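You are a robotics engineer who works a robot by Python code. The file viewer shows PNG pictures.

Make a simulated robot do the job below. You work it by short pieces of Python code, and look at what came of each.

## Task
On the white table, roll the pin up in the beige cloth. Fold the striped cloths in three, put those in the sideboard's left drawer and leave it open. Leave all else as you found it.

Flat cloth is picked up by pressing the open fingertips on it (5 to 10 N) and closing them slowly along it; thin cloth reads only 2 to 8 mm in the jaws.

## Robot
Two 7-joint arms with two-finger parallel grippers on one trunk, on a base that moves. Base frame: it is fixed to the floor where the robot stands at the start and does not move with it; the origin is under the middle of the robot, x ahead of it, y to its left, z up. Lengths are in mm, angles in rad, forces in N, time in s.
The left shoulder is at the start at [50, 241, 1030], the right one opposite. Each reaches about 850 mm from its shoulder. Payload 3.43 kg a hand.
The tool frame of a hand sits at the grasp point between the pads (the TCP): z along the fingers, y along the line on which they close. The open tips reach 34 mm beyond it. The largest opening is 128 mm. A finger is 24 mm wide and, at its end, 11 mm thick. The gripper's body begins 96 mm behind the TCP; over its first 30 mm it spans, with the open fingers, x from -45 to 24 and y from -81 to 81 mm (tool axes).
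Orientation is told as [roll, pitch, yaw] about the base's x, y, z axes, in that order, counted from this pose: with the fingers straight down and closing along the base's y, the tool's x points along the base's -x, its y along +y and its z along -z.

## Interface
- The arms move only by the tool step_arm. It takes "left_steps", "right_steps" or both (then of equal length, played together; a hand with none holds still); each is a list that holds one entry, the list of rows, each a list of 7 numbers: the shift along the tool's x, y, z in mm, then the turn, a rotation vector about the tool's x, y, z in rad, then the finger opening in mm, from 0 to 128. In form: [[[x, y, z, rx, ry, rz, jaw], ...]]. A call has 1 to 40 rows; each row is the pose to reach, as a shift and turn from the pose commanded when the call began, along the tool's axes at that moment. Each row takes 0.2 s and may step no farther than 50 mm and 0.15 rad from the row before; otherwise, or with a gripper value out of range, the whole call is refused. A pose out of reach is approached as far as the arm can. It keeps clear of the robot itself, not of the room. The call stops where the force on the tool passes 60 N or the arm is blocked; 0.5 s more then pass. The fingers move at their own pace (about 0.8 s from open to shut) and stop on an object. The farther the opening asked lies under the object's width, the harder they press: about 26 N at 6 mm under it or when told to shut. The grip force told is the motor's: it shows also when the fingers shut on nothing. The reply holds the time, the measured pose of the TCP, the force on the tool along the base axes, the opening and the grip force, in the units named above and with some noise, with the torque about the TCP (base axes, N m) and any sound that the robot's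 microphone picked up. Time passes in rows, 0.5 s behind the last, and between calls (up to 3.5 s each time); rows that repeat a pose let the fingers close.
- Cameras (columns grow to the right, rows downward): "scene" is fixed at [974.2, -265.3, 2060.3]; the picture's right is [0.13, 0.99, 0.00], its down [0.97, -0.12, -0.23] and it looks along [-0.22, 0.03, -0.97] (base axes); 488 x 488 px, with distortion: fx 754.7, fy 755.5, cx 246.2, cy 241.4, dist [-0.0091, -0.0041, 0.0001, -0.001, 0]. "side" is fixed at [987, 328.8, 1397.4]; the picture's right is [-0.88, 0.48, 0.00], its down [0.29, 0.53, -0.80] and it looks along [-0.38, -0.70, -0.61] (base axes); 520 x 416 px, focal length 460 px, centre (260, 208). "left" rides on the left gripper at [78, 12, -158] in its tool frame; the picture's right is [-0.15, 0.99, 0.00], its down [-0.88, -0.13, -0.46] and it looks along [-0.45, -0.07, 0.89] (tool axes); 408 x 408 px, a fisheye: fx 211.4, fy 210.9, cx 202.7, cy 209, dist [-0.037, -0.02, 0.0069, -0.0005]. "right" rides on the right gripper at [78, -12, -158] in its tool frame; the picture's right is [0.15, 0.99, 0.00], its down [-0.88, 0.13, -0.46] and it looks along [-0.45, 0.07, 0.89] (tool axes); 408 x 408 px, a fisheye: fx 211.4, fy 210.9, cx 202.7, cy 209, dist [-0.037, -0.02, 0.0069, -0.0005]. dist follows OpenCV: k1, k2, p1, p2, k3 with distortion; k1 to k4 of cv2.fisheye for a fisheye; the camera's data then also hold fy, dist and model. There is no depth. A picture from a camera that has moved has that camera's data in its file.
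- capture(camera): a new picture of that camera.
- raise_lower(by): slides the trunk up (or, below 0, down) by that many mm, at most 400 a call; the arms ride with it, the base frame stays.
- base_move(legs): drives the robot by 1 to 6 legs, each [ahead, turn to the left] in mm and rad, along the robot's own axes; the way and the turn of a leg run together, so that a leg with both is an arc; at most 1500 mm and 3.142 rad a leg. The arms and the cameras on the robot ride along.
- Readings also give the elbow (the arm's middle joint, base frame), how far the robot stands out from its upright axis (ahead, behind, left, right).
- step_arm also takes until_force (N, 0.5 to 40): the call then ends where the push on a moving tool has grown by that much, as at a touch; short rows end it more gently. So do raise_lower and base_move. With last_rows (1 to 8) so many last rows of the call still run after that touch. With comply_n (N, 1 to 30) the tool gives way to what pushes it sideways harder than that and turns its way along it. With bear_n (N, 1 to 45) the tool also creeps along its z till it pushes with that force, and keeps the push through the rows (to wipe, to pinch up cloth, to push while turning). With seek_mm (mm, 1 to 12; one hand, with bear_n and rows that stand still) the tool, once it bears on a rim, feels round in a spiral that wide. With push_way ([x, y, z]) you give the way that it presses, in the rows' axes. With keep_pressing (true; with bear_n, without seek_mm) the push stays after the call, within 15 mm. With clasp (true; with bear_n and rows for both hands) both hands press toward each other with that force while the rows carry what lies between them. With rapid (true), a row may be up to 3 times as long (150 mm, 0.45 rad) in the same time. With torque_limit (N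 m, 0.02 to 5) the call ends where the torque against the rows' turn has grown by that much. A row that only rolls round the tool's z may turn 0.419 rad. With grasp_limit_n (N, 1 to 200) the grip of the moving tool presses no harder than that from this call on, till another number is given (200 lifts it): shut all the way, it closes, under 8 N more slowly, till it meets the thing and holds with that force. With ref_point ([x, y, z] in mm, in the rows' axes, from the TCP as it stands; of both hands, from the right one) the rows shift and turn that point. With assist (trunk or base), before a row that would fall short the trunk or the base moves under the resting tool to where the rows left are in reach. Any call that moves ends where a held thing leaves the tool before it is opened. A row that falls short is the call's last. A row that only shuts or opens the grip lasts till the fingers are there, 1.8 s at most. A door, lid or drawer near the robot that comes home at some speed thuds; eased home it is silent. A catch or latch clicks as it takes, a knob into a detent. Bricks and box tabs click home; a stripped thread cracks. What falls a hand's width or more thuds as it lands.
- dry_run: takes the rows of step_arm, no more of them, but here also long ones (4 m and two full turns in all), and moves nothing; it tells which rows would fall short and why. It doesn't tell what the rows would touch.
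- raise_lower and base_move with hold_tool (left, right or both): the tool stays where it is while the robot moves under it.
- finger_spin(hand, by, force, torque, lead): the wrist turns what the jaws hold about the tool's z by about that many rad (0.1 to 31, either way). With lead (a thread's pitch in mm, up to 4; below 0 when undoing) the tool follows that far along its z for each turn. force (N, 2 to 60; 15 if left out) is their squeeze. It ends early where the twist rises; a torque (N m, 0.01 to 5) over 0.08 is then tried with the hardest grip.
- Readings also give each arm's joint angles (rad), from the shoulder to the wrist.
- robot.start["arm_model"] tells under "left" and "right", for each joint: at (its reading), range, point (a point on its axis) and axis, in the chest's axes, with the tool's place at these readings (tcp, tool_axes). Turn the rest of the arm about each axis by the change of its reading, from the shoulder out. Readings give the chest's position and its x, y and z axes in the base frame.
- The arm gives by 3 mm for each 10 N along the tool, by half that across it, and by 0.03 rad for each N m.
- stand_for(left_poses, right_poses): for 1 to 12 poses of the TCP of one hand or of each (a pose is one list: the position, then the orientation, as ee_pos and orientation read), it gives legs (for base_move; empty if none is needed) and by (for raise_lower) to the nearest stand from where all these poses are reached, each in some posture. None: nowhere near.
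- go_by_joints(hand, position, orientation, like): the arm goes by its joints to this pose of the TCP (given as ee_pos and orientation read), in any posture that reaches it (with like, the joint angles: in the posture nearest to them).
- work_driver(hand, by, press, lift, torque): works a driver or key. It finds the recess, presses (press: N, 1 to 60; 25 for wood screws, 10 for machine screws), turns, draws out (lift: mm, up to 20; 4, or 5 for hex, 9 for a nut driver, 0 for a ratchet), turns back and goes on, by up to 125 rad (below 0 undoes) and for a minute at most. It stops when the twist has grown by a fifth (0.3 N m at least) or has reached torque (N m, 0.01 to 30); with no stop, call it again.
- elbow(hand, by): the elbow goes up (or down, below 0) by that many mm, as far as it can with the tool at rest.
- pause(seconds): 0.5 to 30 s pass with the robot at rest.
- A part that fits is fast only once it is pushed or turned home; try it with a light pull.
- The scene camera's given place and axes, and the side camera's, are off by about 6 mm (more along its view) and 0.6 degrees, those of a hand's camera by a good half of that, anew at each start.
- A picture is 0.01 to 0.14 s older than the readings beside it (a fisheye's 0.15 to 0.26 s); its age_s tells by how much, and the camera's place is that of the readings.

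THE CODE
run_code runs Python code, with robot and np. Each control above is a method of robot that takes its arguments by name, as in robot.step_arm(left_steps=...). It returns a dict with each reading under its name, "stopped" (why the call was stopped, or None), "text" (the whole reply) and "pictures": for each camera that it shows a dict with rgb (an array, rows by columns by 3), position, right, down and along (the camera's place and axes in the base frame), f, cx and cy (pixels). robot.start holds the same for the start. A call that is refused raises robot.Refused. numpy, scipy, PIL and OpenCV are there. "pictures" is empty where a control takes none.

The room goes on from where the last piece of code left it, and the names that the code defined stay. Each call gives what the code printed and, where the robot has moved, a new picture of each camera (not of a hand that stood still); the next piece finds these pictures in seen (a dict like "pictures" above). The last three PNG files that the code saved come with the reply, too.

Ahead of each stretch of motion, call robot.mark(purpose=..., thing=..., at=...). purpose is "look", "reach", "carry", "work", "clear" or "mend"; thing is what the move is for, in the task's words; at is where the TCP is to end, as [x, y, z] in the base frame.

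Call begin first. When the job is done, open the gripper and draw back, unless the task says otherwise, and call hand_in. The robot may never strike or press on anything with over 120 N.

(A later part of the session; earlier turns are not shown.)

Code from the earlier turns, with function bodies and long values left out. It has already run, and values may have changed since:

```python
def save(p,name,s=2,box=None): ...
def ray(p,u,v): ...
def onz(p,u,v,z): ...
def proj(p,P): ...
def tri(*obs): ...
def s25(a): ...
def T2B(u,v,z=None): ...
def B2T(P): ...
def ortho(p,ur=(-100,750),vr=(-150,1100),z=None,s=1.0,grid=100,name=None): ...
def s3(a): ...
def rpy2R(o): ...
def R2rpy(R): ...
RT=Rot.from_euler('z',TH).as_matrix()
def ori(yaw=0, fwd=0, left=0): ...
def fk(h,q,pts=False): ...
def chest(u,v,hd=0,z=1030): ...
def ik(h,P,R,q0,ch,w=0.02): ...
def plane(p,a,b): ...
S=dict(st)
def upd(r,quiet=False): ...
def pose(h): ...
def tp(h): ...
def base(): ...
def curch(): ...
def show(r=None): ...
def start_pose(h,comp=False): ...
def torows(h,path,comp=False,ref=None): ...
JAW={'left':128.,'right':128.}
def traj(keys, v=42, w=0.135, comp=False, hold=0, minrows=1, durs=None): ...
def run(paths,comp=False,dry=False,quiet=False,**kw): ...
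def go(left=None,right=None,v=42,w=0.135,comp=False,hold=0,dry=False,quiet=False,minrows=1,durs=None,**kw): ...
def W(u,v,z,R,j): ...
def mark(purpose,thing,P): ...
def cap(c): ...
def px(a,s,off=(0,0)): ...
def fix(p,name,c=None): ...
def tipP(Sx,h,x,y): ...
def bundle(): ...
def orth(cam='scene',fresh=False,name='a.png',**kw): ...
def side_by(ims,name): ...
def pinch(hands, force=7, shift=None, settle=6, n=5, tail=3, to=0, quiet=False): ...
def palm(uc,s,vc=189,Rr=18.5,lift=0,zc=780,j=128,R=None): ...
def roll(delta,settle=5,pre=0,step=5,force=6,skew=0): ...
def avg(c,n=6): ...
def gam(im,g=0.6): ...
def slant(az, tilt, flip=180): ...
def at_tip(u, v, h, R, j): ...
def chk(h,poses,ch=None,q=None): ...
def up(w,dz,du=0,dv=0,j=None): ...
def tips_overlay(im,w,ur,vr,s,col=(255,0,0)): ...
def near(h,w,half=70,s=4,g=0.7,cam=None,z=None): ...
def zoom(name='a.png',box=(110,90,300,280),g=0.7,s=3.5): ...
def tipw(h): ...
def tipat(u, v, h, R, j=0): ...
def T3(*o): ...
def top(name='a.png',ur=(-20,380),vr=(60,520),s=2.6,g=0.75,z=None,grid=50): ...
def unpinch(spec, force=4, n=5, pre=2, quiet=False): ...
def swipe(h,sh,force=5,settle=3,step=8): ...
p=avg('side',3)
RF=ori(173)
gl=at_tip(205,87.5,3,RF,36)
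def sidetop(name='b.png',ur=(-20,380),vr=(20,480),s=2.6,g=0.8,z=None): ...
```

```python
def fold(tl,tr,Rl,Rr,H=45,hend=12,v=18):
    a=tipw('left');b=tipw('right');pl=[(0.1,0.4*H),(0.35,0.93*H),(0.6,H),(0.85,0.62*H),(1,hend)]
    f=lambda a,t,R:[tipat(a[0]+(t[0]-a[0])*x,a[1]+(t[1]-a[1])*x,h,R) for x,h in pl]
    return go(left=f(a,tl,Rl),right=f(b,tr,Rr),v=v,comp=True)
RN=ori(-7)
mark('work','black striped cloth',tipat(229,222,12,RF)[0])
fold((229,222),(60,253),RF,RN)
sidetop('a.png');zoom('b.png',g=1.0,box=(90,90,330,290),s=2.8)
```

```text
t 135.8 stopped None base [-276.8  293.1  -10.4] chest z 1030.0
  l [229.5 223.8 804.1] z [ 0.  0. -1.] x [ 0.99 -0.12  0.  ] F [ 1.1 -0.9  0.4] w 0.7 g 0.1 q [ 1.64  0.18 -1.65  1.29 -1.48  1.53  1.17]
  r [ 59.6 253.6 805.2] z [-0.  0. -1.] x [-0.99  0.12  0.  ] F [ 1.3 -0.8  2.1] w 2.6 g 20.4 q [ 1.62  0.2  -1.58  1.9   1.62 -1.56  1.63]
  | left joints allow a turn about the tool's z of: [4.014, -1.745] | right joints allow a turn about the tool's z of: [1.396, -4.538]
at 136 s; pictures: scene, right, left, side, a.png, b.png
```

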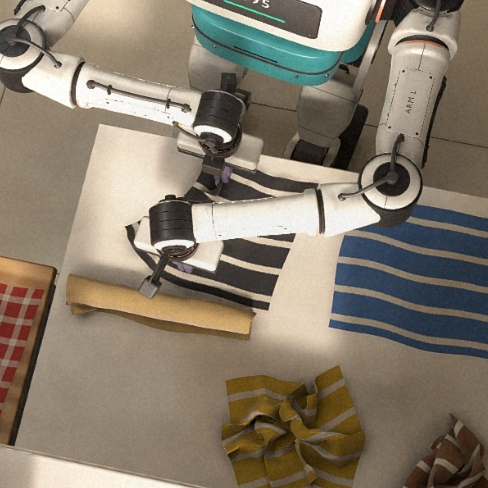

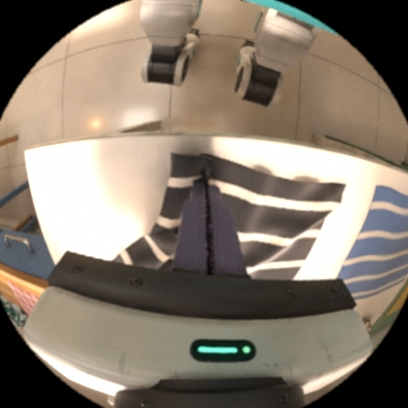

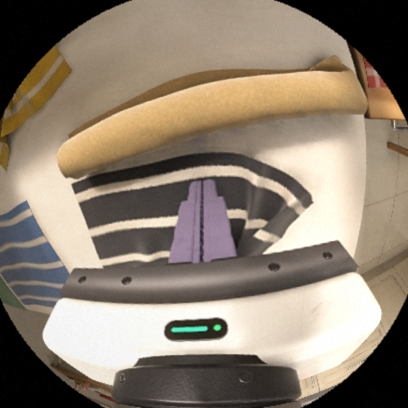

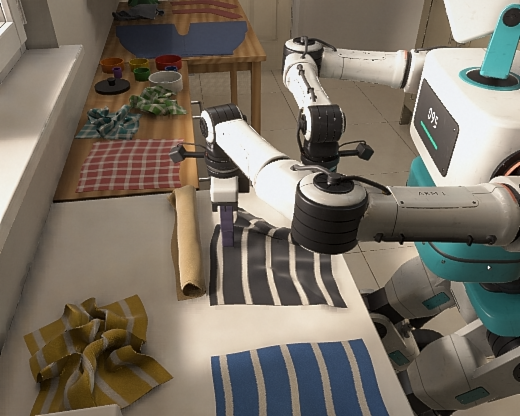

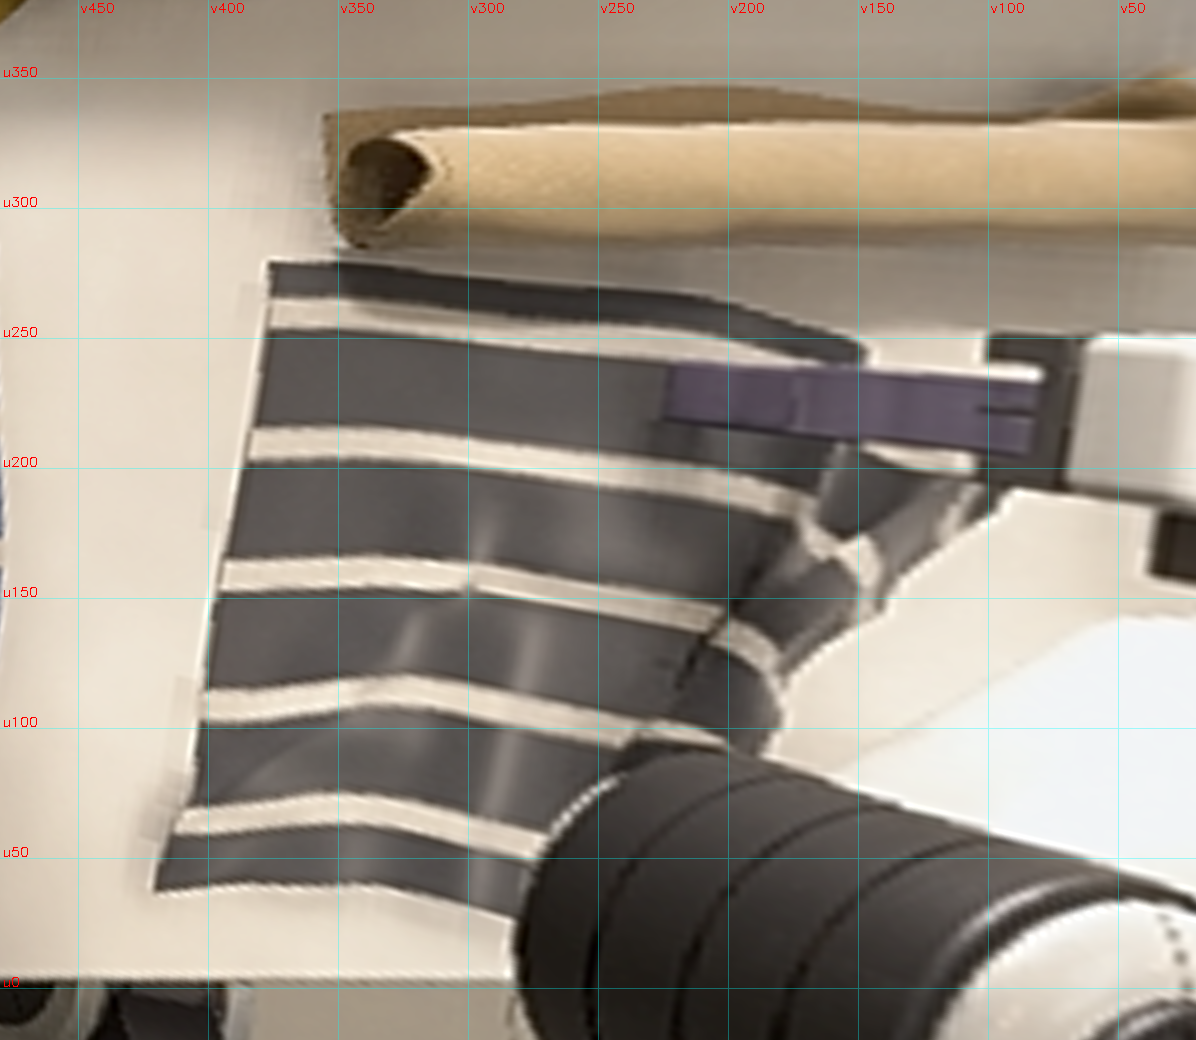

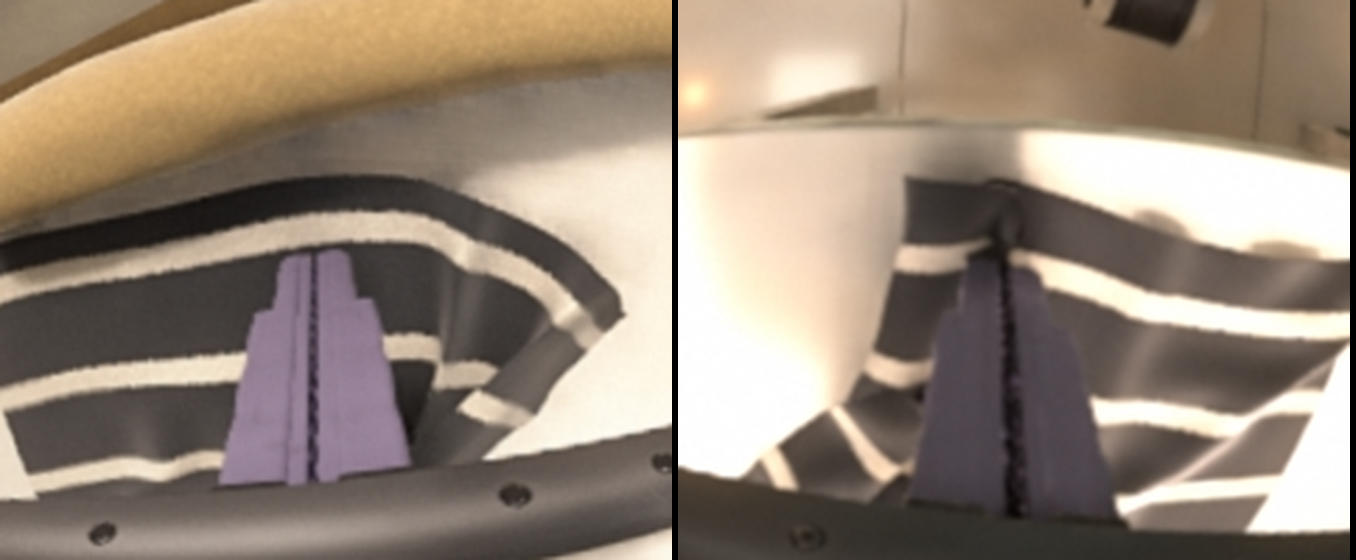

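```python
mark('mend','black striped cloth',tipat(215,130,45,RF)[0])
go(left=[tipat(228,215,35,RF,20),tipat(212,135,50,RF,36)],v=30,grasp_limit_n=200)
p=avg('left',3);p['rgb']=gam(p['rgb'],0.8)
a=ortho(p,ur=(100,290),vr=(60,260),s=3.4,grid=20)
side_by([a,sidetop(None,ur=(100,290),vr=(60,260),s=3.4)],'a.png')
save(p,'b.png',6,(110,110,300,280))
```

```text
t 137.5 stopped None base [-276.8  293.2  -10.4] chest z 1030.0
  l [212.1 135.  844.8] z [-0.  0. -1.] x [ 0.99 -0.12 -0.  ] F [0.9 1.1 0.7] w 35.5 g 0.2 q [ 1.7  -0.12 -1.6   0.97 -1.44  1.61  1.15]
  r [ 59.6 253.4 805.8] z [-0.01 -0.   -1.  ] x [-0.99  0.11  0.  ] F [ 1.1 -0.7  1.4] w 2.6 g 21.1 q [ 1.62  0.2  -1.58  1.9   1.62 -1.56  1.63]
  | left joints allow a turn about the tool's z of: [4.014, -1.92]
at 137 s; pictures: scene, left, side, a.png, b.png
```

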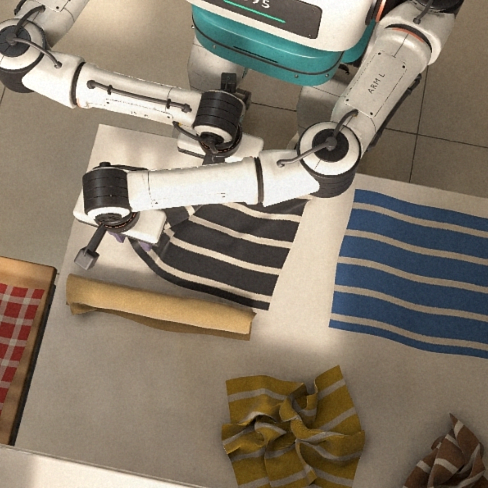

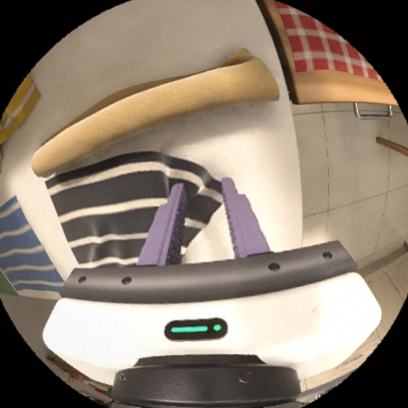

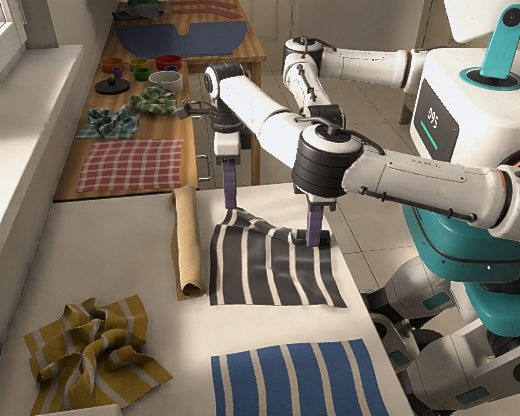

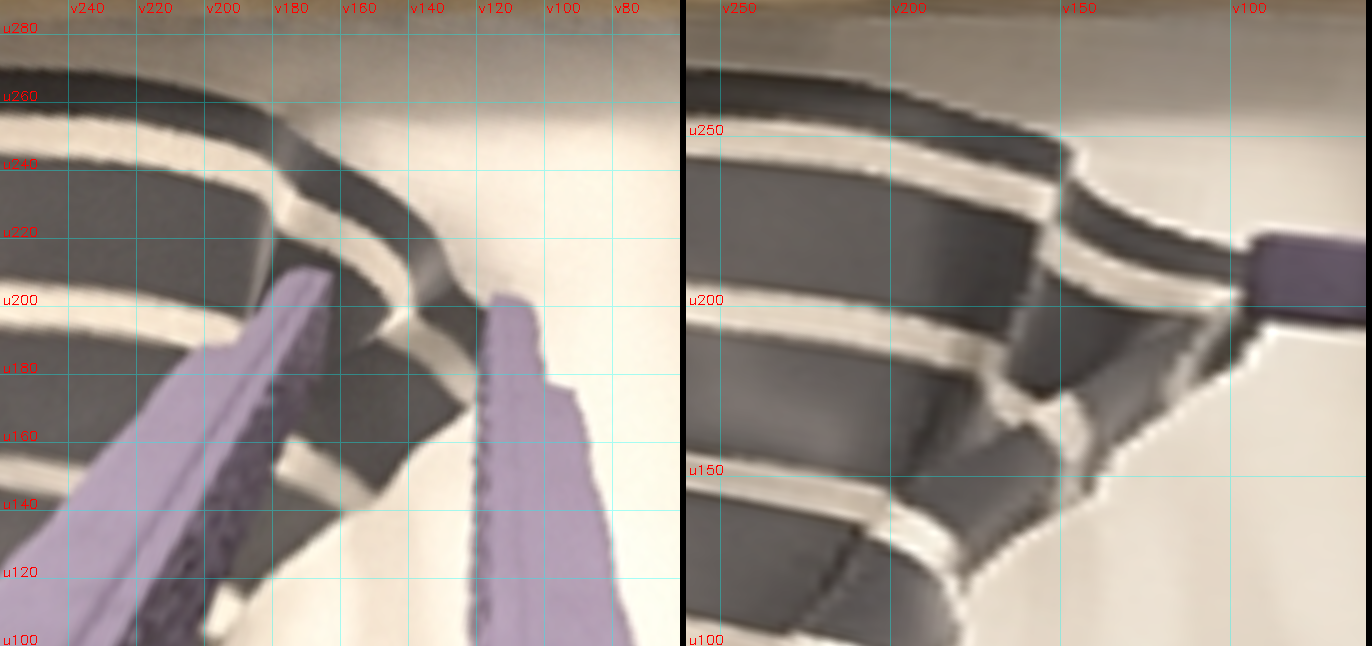

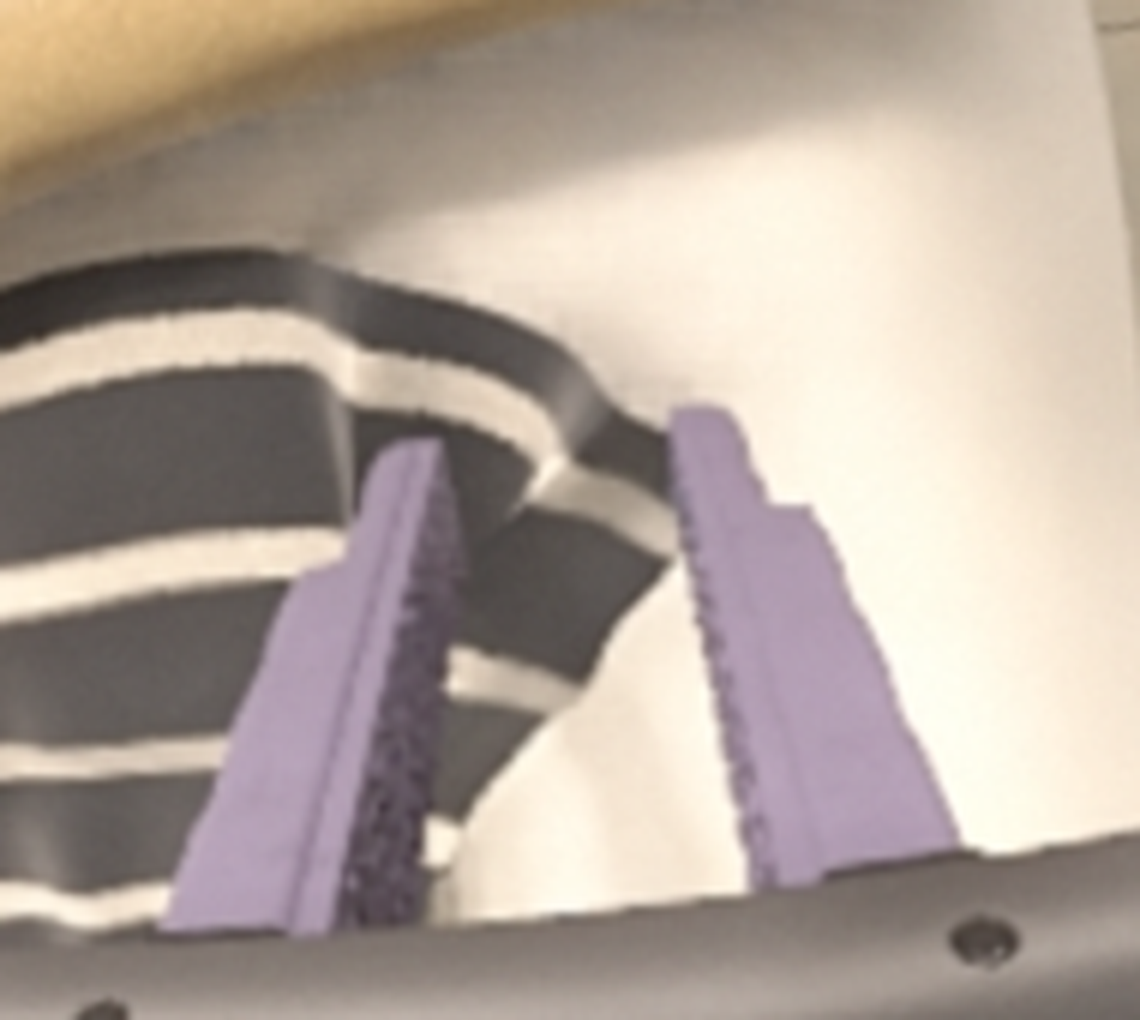

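```python
def pinch(hands,force=8,shift=None,settle=5,step=7,last=12,tail=4,quiet=False):
    args={};j0m=max(JAW[h] for h in hands);n=int(np.ceil((j0m-last)/step))
    for h in hands:
        P,R=pose(h);j0=JAW[h];d=np.zeros(3)
        if shift and h in shift: d=R.T@(RT@np.r_[shift[h],0])
        js=list(np.linspace(j0,last,n+1)[1:])+[0.]*(1+tail)
        rows=[[0,0,0,0,0,0,j0]]*settle;prev=j0
        for j in js:
            g=1-(0.6*j+0.4*prev)/j0;prev=j
            rows.append([*map(float,d*g),0,0,0,float(j)])
        args[h+'_steps']=[rows];JAW[h]=0.
    return upd(robot.step_arm(**args,bear_n=force),quiet)
RF2=ori(146)
gl=at_tip(186,145,4,RF2,35)
go(left=[up(gl,26),gl],v=14,quiet=True)
pinch(['left'],7)
zoom(g=1.0)
```

```text
t 143.3 stopped None base [-276.8  293.1  -10.4] chest z 1030.0
  l [185.6 143.8 796.1] z [-0.01 -0.01 -1.  ] x [ 0.83 -0.56  0.  ] F [-1.1 -0.6  5.7] w 12.6 g 23.8 q [ 1.62 -0.04 -1.64  1.18 -1.5   1.52  0.8 ]
  r [ 59.3 253.4 806. ] z [-0. -0. -1.] x [-0.99  0.12  0.  ] F [ 1.4 -0.9  1.4] w 2.6 g 20.0 q [ 1.62  0.2  -1.58  1.9   1.62 -1.56  1.63]
  | left joints allow a turn about the tool's z of: [3.665, -2.269]
at 143 s; pictures: scene, left, side, a.png
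```

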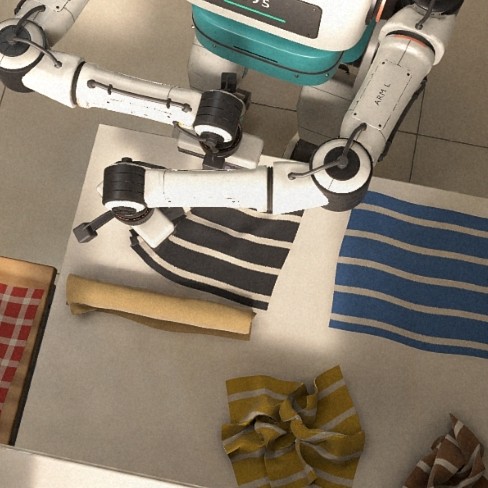

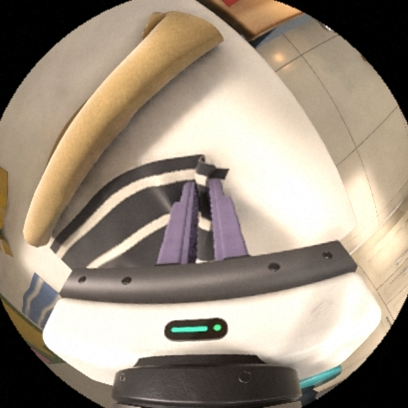

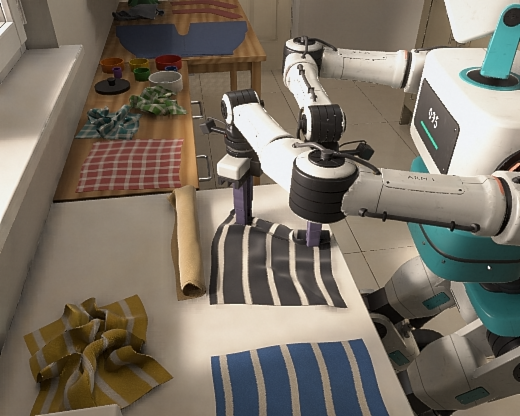

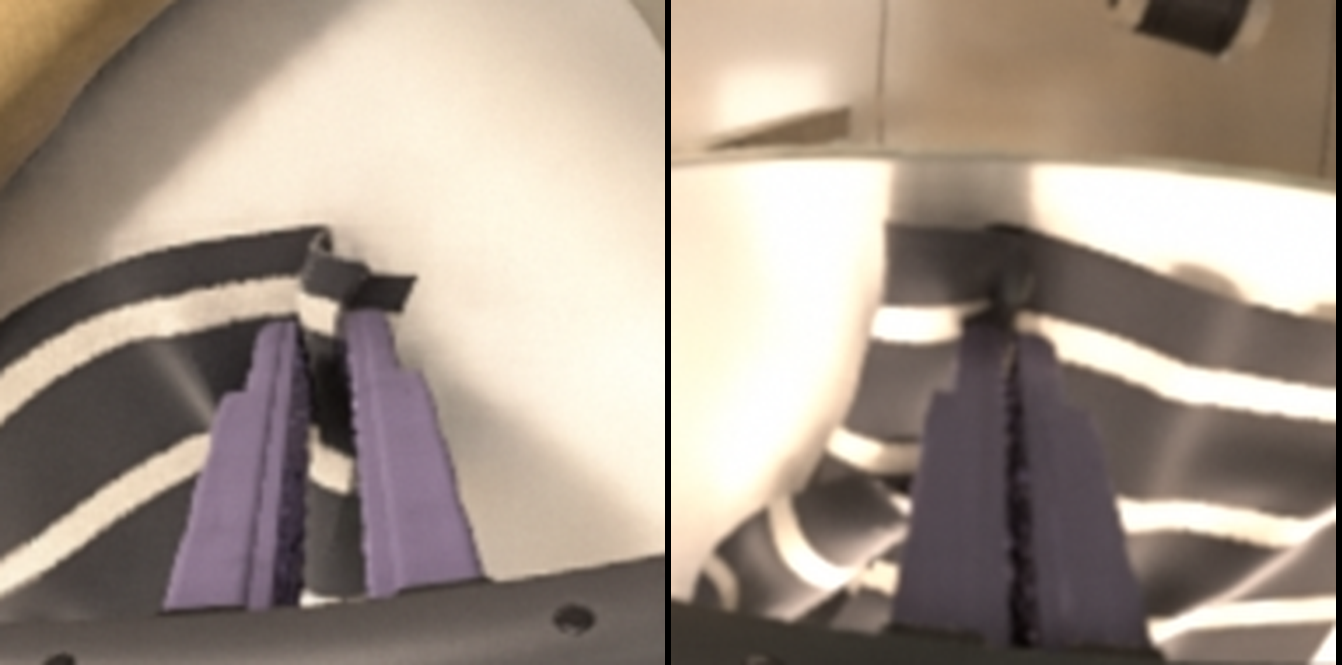

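```python
mark('mend','black striped cloth',tipat(236,203,10,RF)[0])
go(left=[tipat(189,146,14,RF2),tipat(205,163,32,ori(155)),tipat(226,190,28,ori(168)),tipat(236,203,11,RF)],v=14,comp=True)
sidetop('a.png');zoom('b.png',g=1.0,box=(90,90,330,290),s=2.8)
```

```text
t 145.5 stopped None base [-276.8  293.1  -10.4] chest z 1030.0
  l [234.4 204.2 805.1] z [-0.    0.01 -1.  ] x [ 0.99 -0.12 -0.  ] F [-4.9 -1.2  2.3] w 2.6 g 26.3 q [ 1.64  0.11 -1.64  1.19 -1.48  1.54  1.14]
  r [ 61.1 252.9 806.1] z [ 0. -0. -1.] x [-0.99  0.12 -0.  ] F [ 5.  -2.1  0.7] w 2.6 g 20.5 q [ 1.62  0.2  -1.58  1.9   1.61 -1.56  1.64]
  | left joints allow a turn about the tool's z of: [4.014, -1.92]
at 145 s; pictures: scene, left, side, a.png, b.png
```

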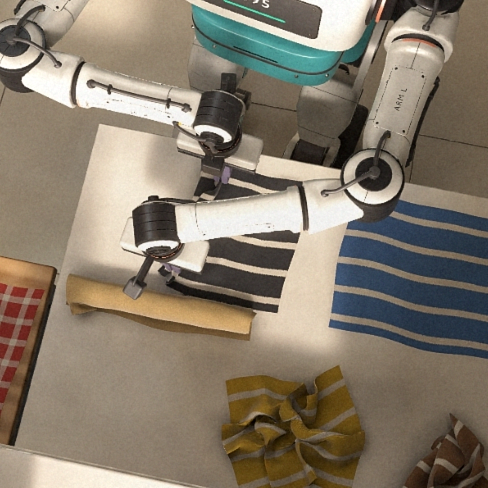

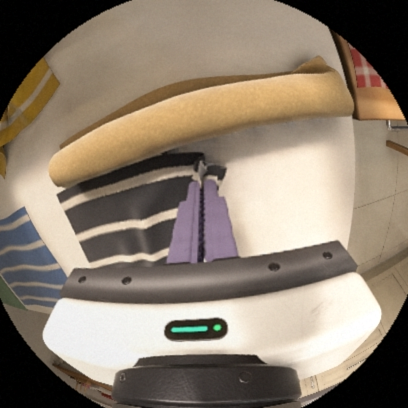

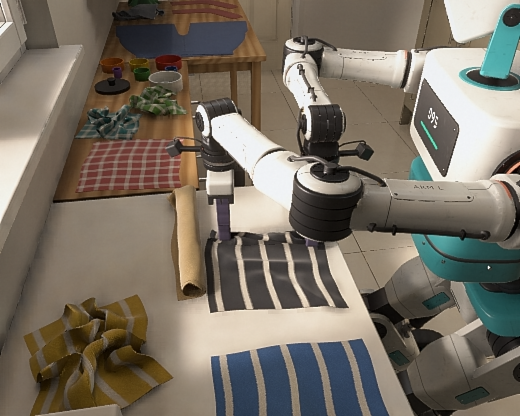

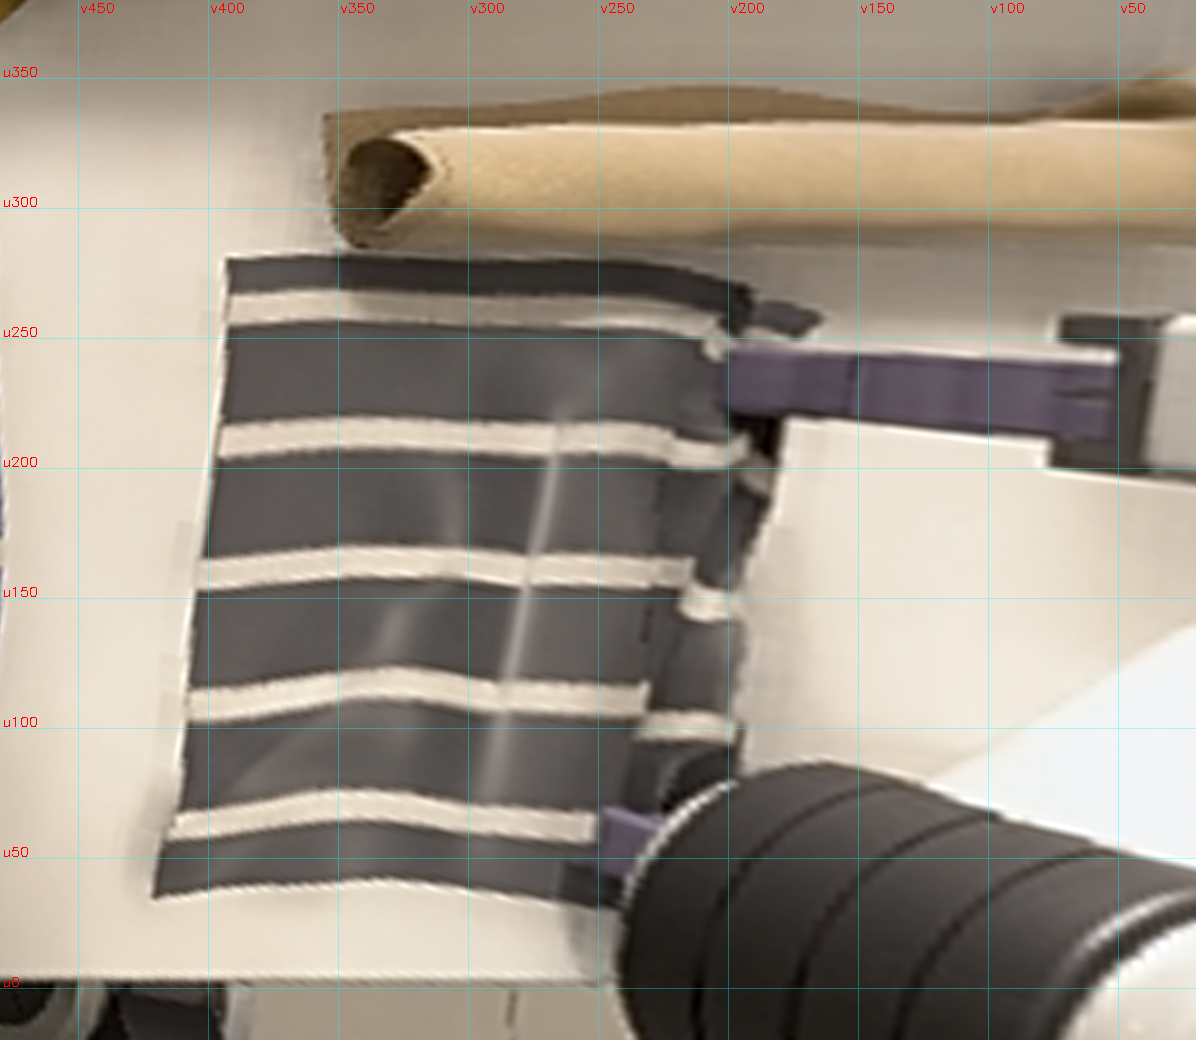

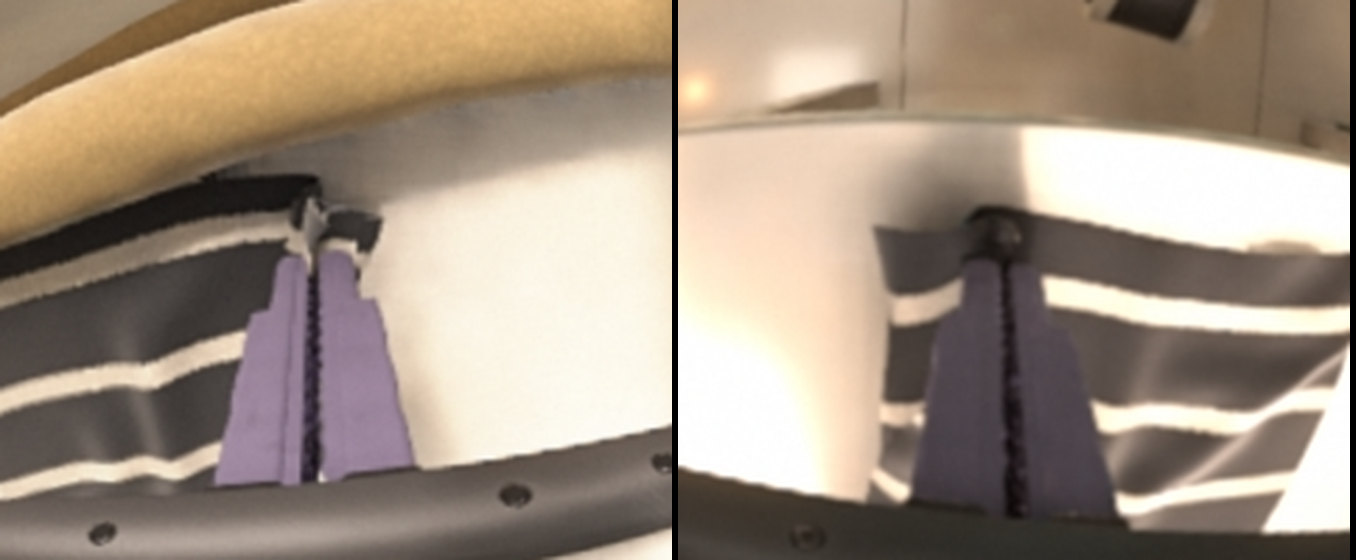

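```python
mark('mend','black striped cloth',tipat(212,128,3,RF)[0])
RF=ori(175);RN=ori(-5)
fold((210,128),(47,104),RF,RN,H=35,hend=5,v=20)
sidetop('a.png');zoom('b.png',g=1.0,box=(90,90,330,290),s=2.8)
```

```text
t 147.8 stopped None base [-276.8  293.1  -10.4] chest z 1031.8
  l [210.5 127.7 800.1] z [ 0.01 -0.   -1.  ] x [ 1.   -0.09  0.01] F [0.1 0.  2.1] w 2.6 g 26.1 q [ 1.62 -0.13 -1.65  0.98 -1.49  1.53  1.2 ]
  r [ 45.8 104.6 799. ] z [-0.01  0.   -1.  ] x [-1.    0.09  0.01] F [0.3 1.2 1.2] w 2.6 g 20.0 q [ 1.58  0.7  -1.57  2.16  1.59 -1.57  1.37]
  | left joints allow a turn about the tool's z of: [4.189, -1.745] | right joints allow a turn about the tool's z of: [1.571, -4.363]
at 148 s; pictures: scene, right, left, side, a.png, b.png
```

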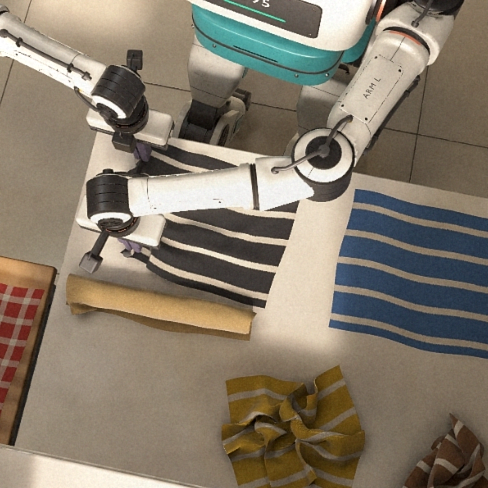

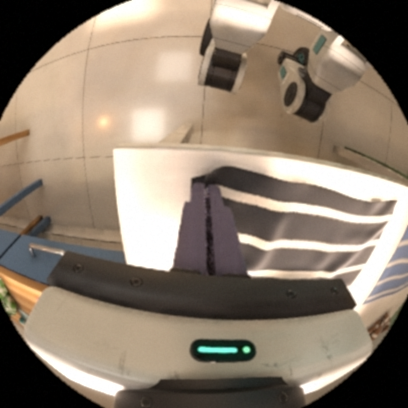

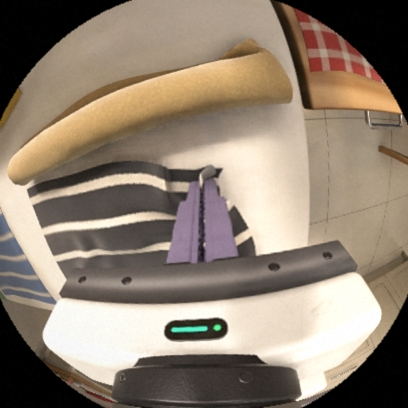

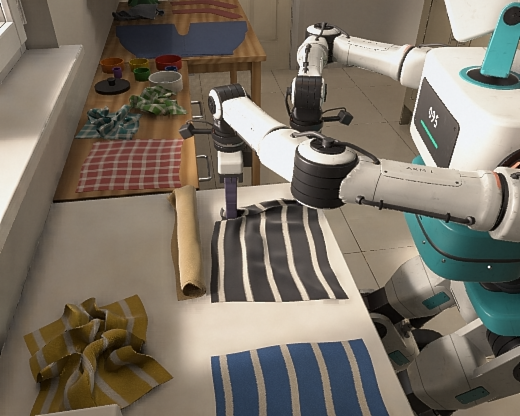

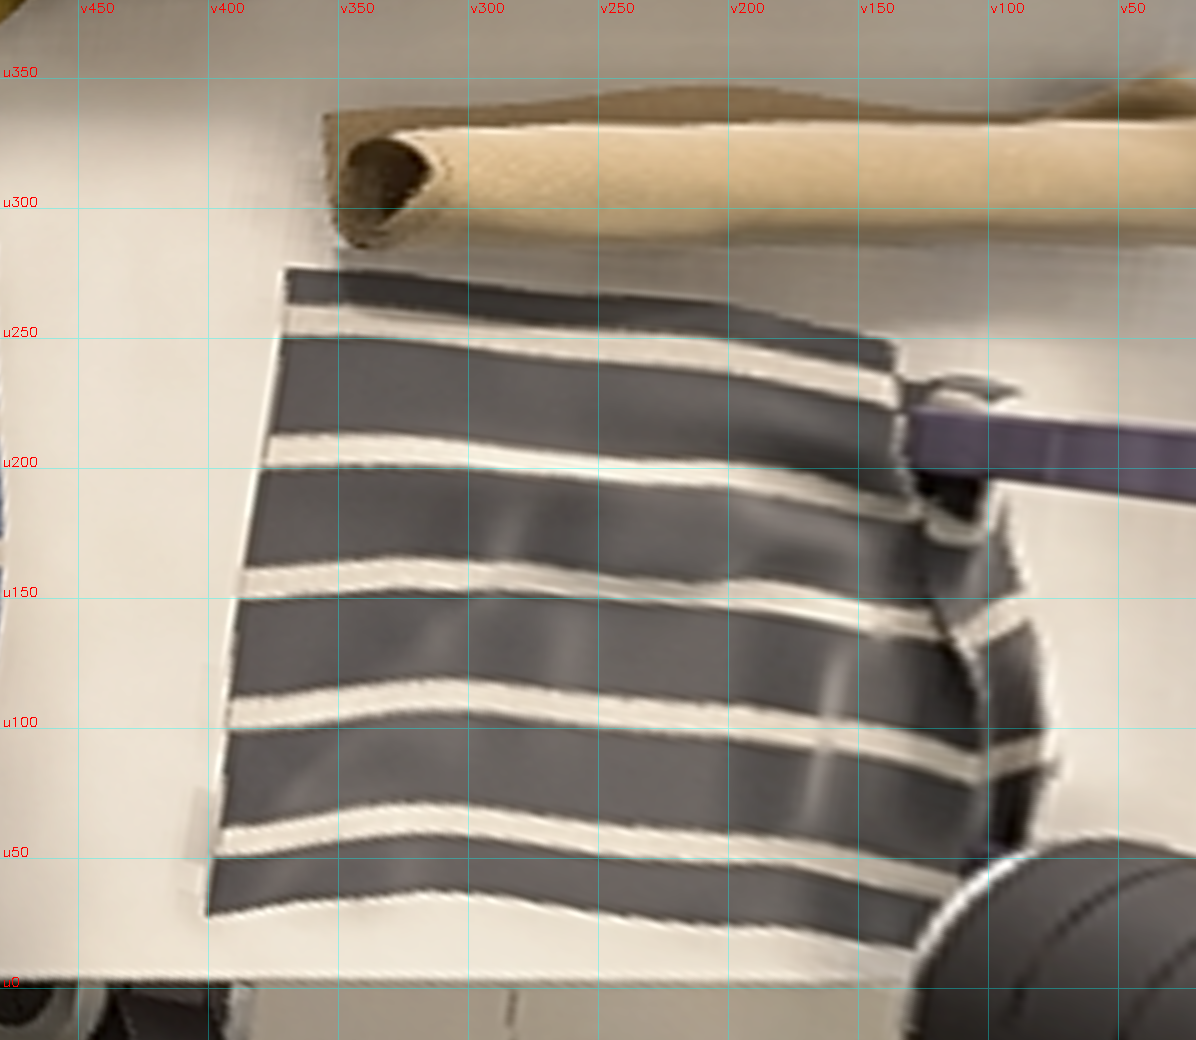

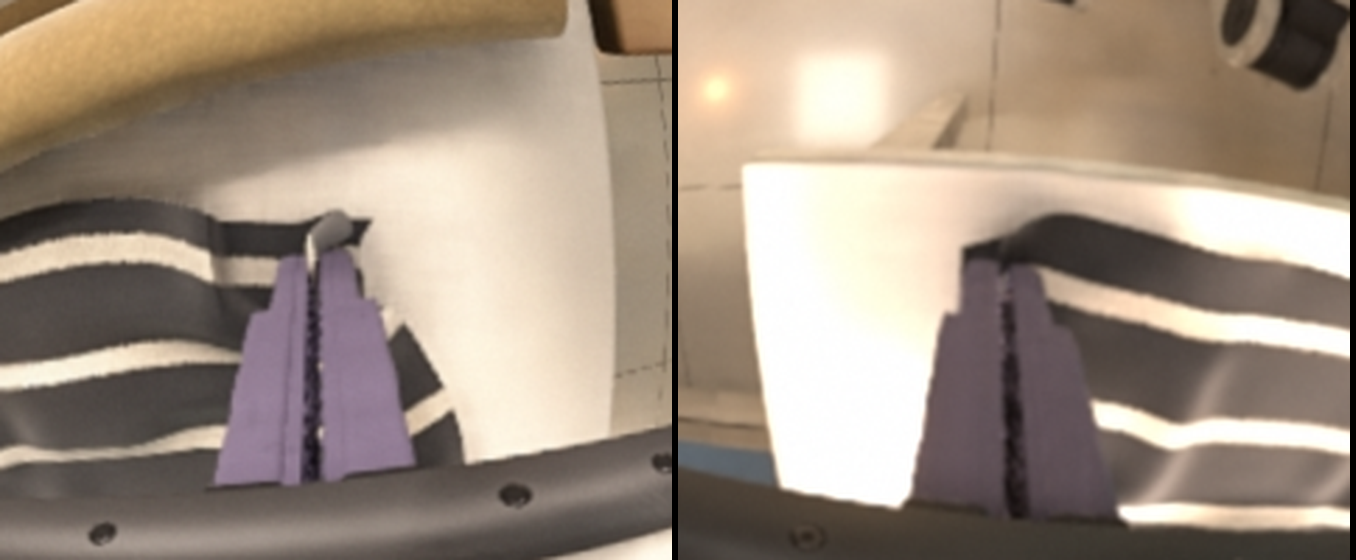

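```python
unpinch({'left':(56,(-5,-44)),'right':(26,(-1,-13))},5,n=6,pre=3)
go(left=[up((*pose('left'),56),18),tipat(215,150,32,RF,40)],right=[up((*pose('right'),26),18),tipat(62,175,32,RN,40)],v=22,comp=True,durs=[2,0])
sidetop('a.png');zoom('b.png',g=1.0,box=(70,90,350,290),s=2.4)
```

```text
t 150.6 stopped None base [-276.8  293.1  -10.4] chest z 1031.8
  l [206.2  83.6 795.8] z [ 0.01 -0.   -1.  ] x [ 1.   -0.09  0.01] F [1.6 2.5 6.2] w 56.2 g 0.0 q [ 1.6  -0.33 -1.65  0.7  -1.49  1.53  1.12]
  r [ 44.8  92.2 795.7] z [-0.01  0.   -1.  ] x [-1.    0.09  0.01] F [0.7 2.6 5. ] w 25.5 g 0.0 q [ 1.58  0.75 -1.58  2.17  1.58 -1.57  1.33]
  | left joints allow a turn about the tool's z of: [4.014, -1.745] | right joints allow a turn about the tool's z of: [1.571, -4.189]
t 152.4 stopped None base [-276.8  293.1  -10.4] chest z 1031.7
  l [214.9 150.5 825.6] z [-0. -0. -1.] x [ 1.   -0.08  0.  ] F [ 0.6 -1.2  0.7] w 40.3 g 0.0 q [ 1.66 -0.05 -1.62  1.06 -1.46  1.57  1.21]
  r [ 61.5 174.3 825.4] z [ 0.  0. -1.] x [-1.    0.09  0.  ] F [ 0.6 -0.8 -0.2] w 39.6 g 0.0 q [ 1.62  0.45 -1.52  2.03  1.64 -1.61  1.49]
  | left joints allow a turn about the tool's z of: [4.189, -1.745] | right joints allow a turn about the tool's z of: [1.571, -4.363]
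at 152 s; pictures: scene, right, left, side, a.png, b.png
```

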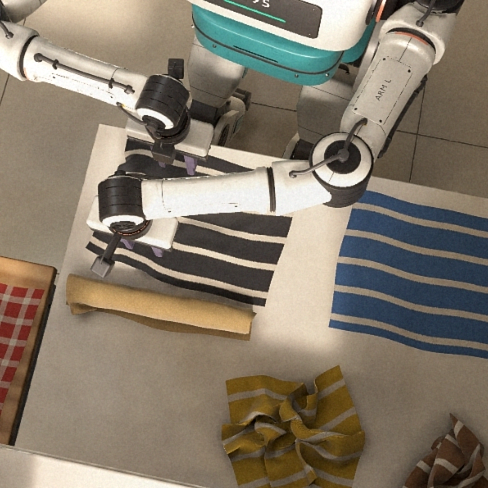

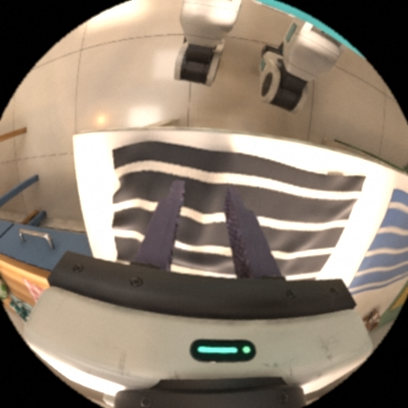

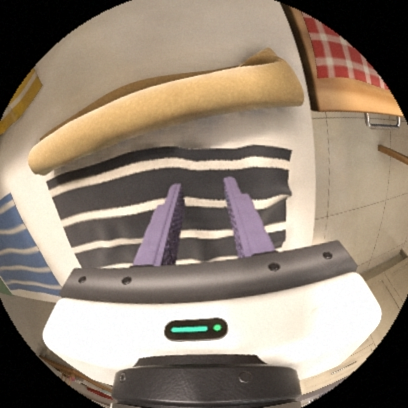

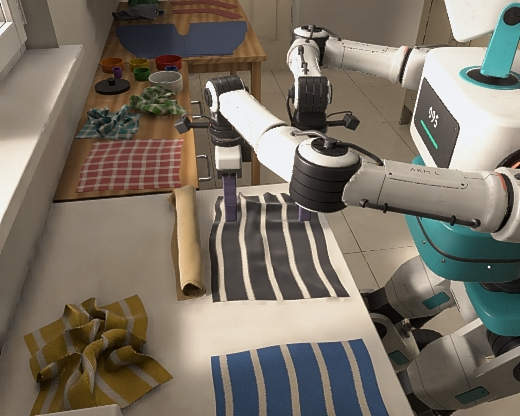

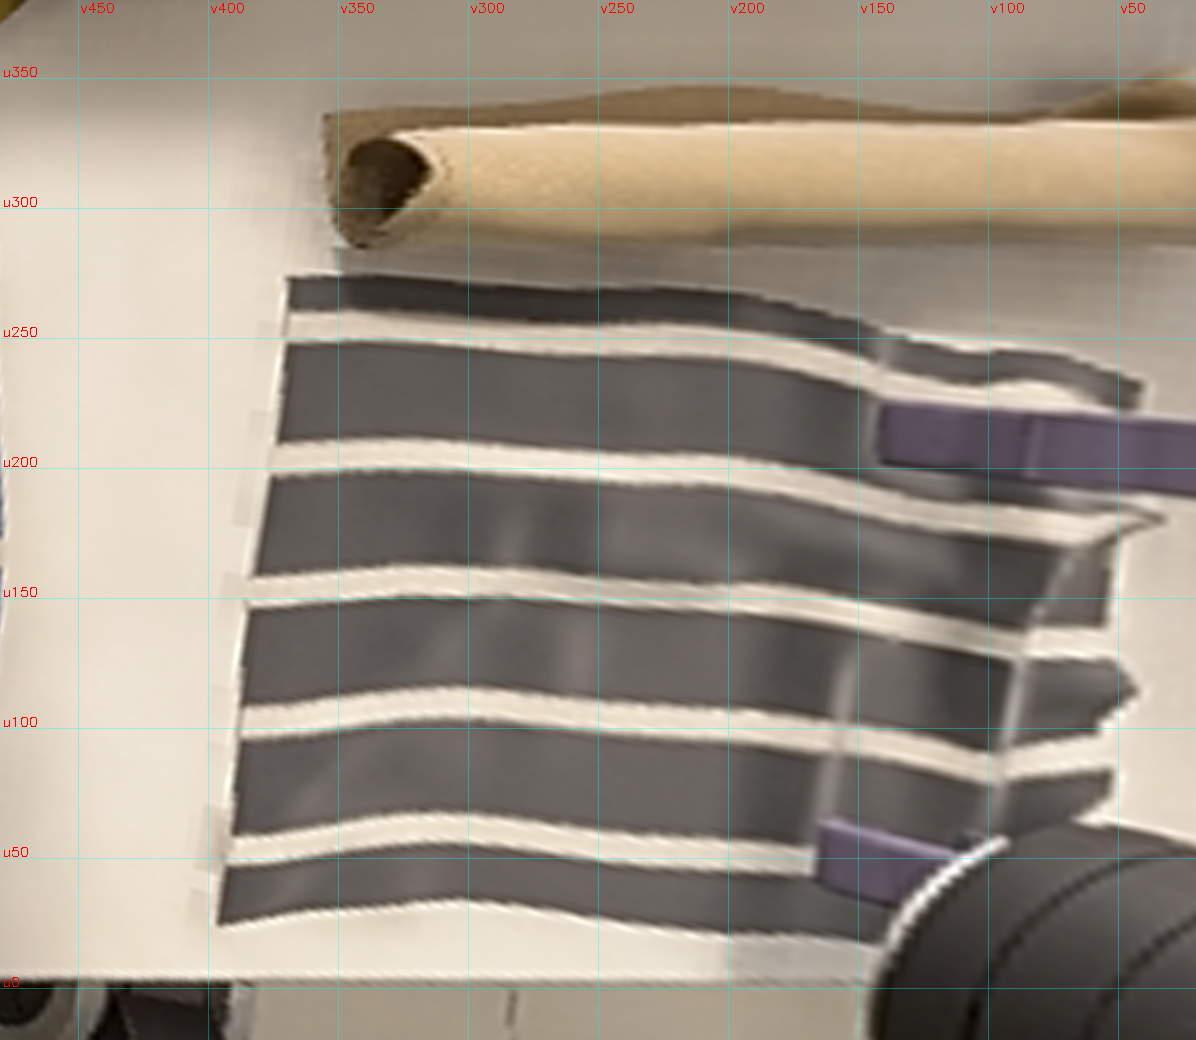

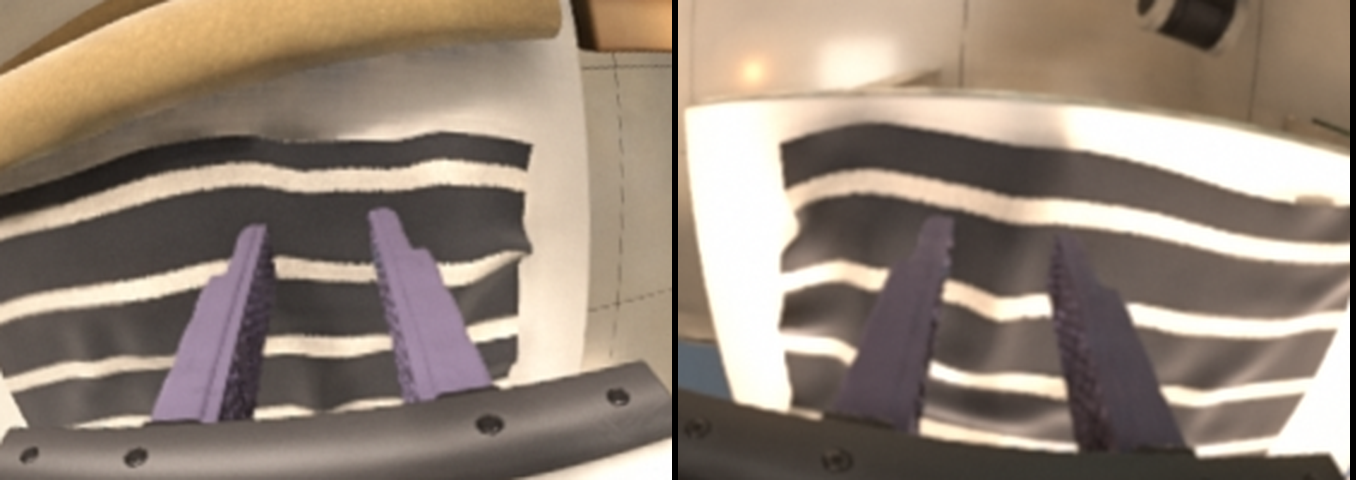

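```python
gl=at_tip(217,155,4,RF,40);gr=at_tip(53,172,4,RN,40)
mark('reach','black striped cloth',gl[0])
go(left=[up(gl,12),gl],right=[up(gr,12),gr],v=12,quiet=True)
mark('work','black striped cloth',gl[0])
pinch(['left','right'],9)
sidetop('a.png');zoom('b.png',g=1.0)
```

```text
t 163.0 stopped None base [-276.8  293.2  -10.4] chest z 1031.7
  l [217.  154.8 795.6] z [ 0.  0. -1.] x [ 1.   -0.08  0.  ] F [ 0.9 -0.5  8.7] w 2.6 g 6.4 q [ 1.61 -0.04 -1.65  1.07 -1.49  1.52  1.2 ]
  r [ 53.8 172.5 795.5] z [-0.  0. -1.] x [-1.    0.09  0.  ] F [-0.1  2.8  7.6] w 2.6 g 5.6 q [ 1.56  0.47 -1.56  2.06  1.57 -1.58  1.5 ]
  | left joints allow a turn about the tool's z of: [4.189, -1.745] | right joints allow a turn about the tool's z of: [1.396, -4.363]
at 163 s; pictures: scene, right, left, side, a.png, b.png
```

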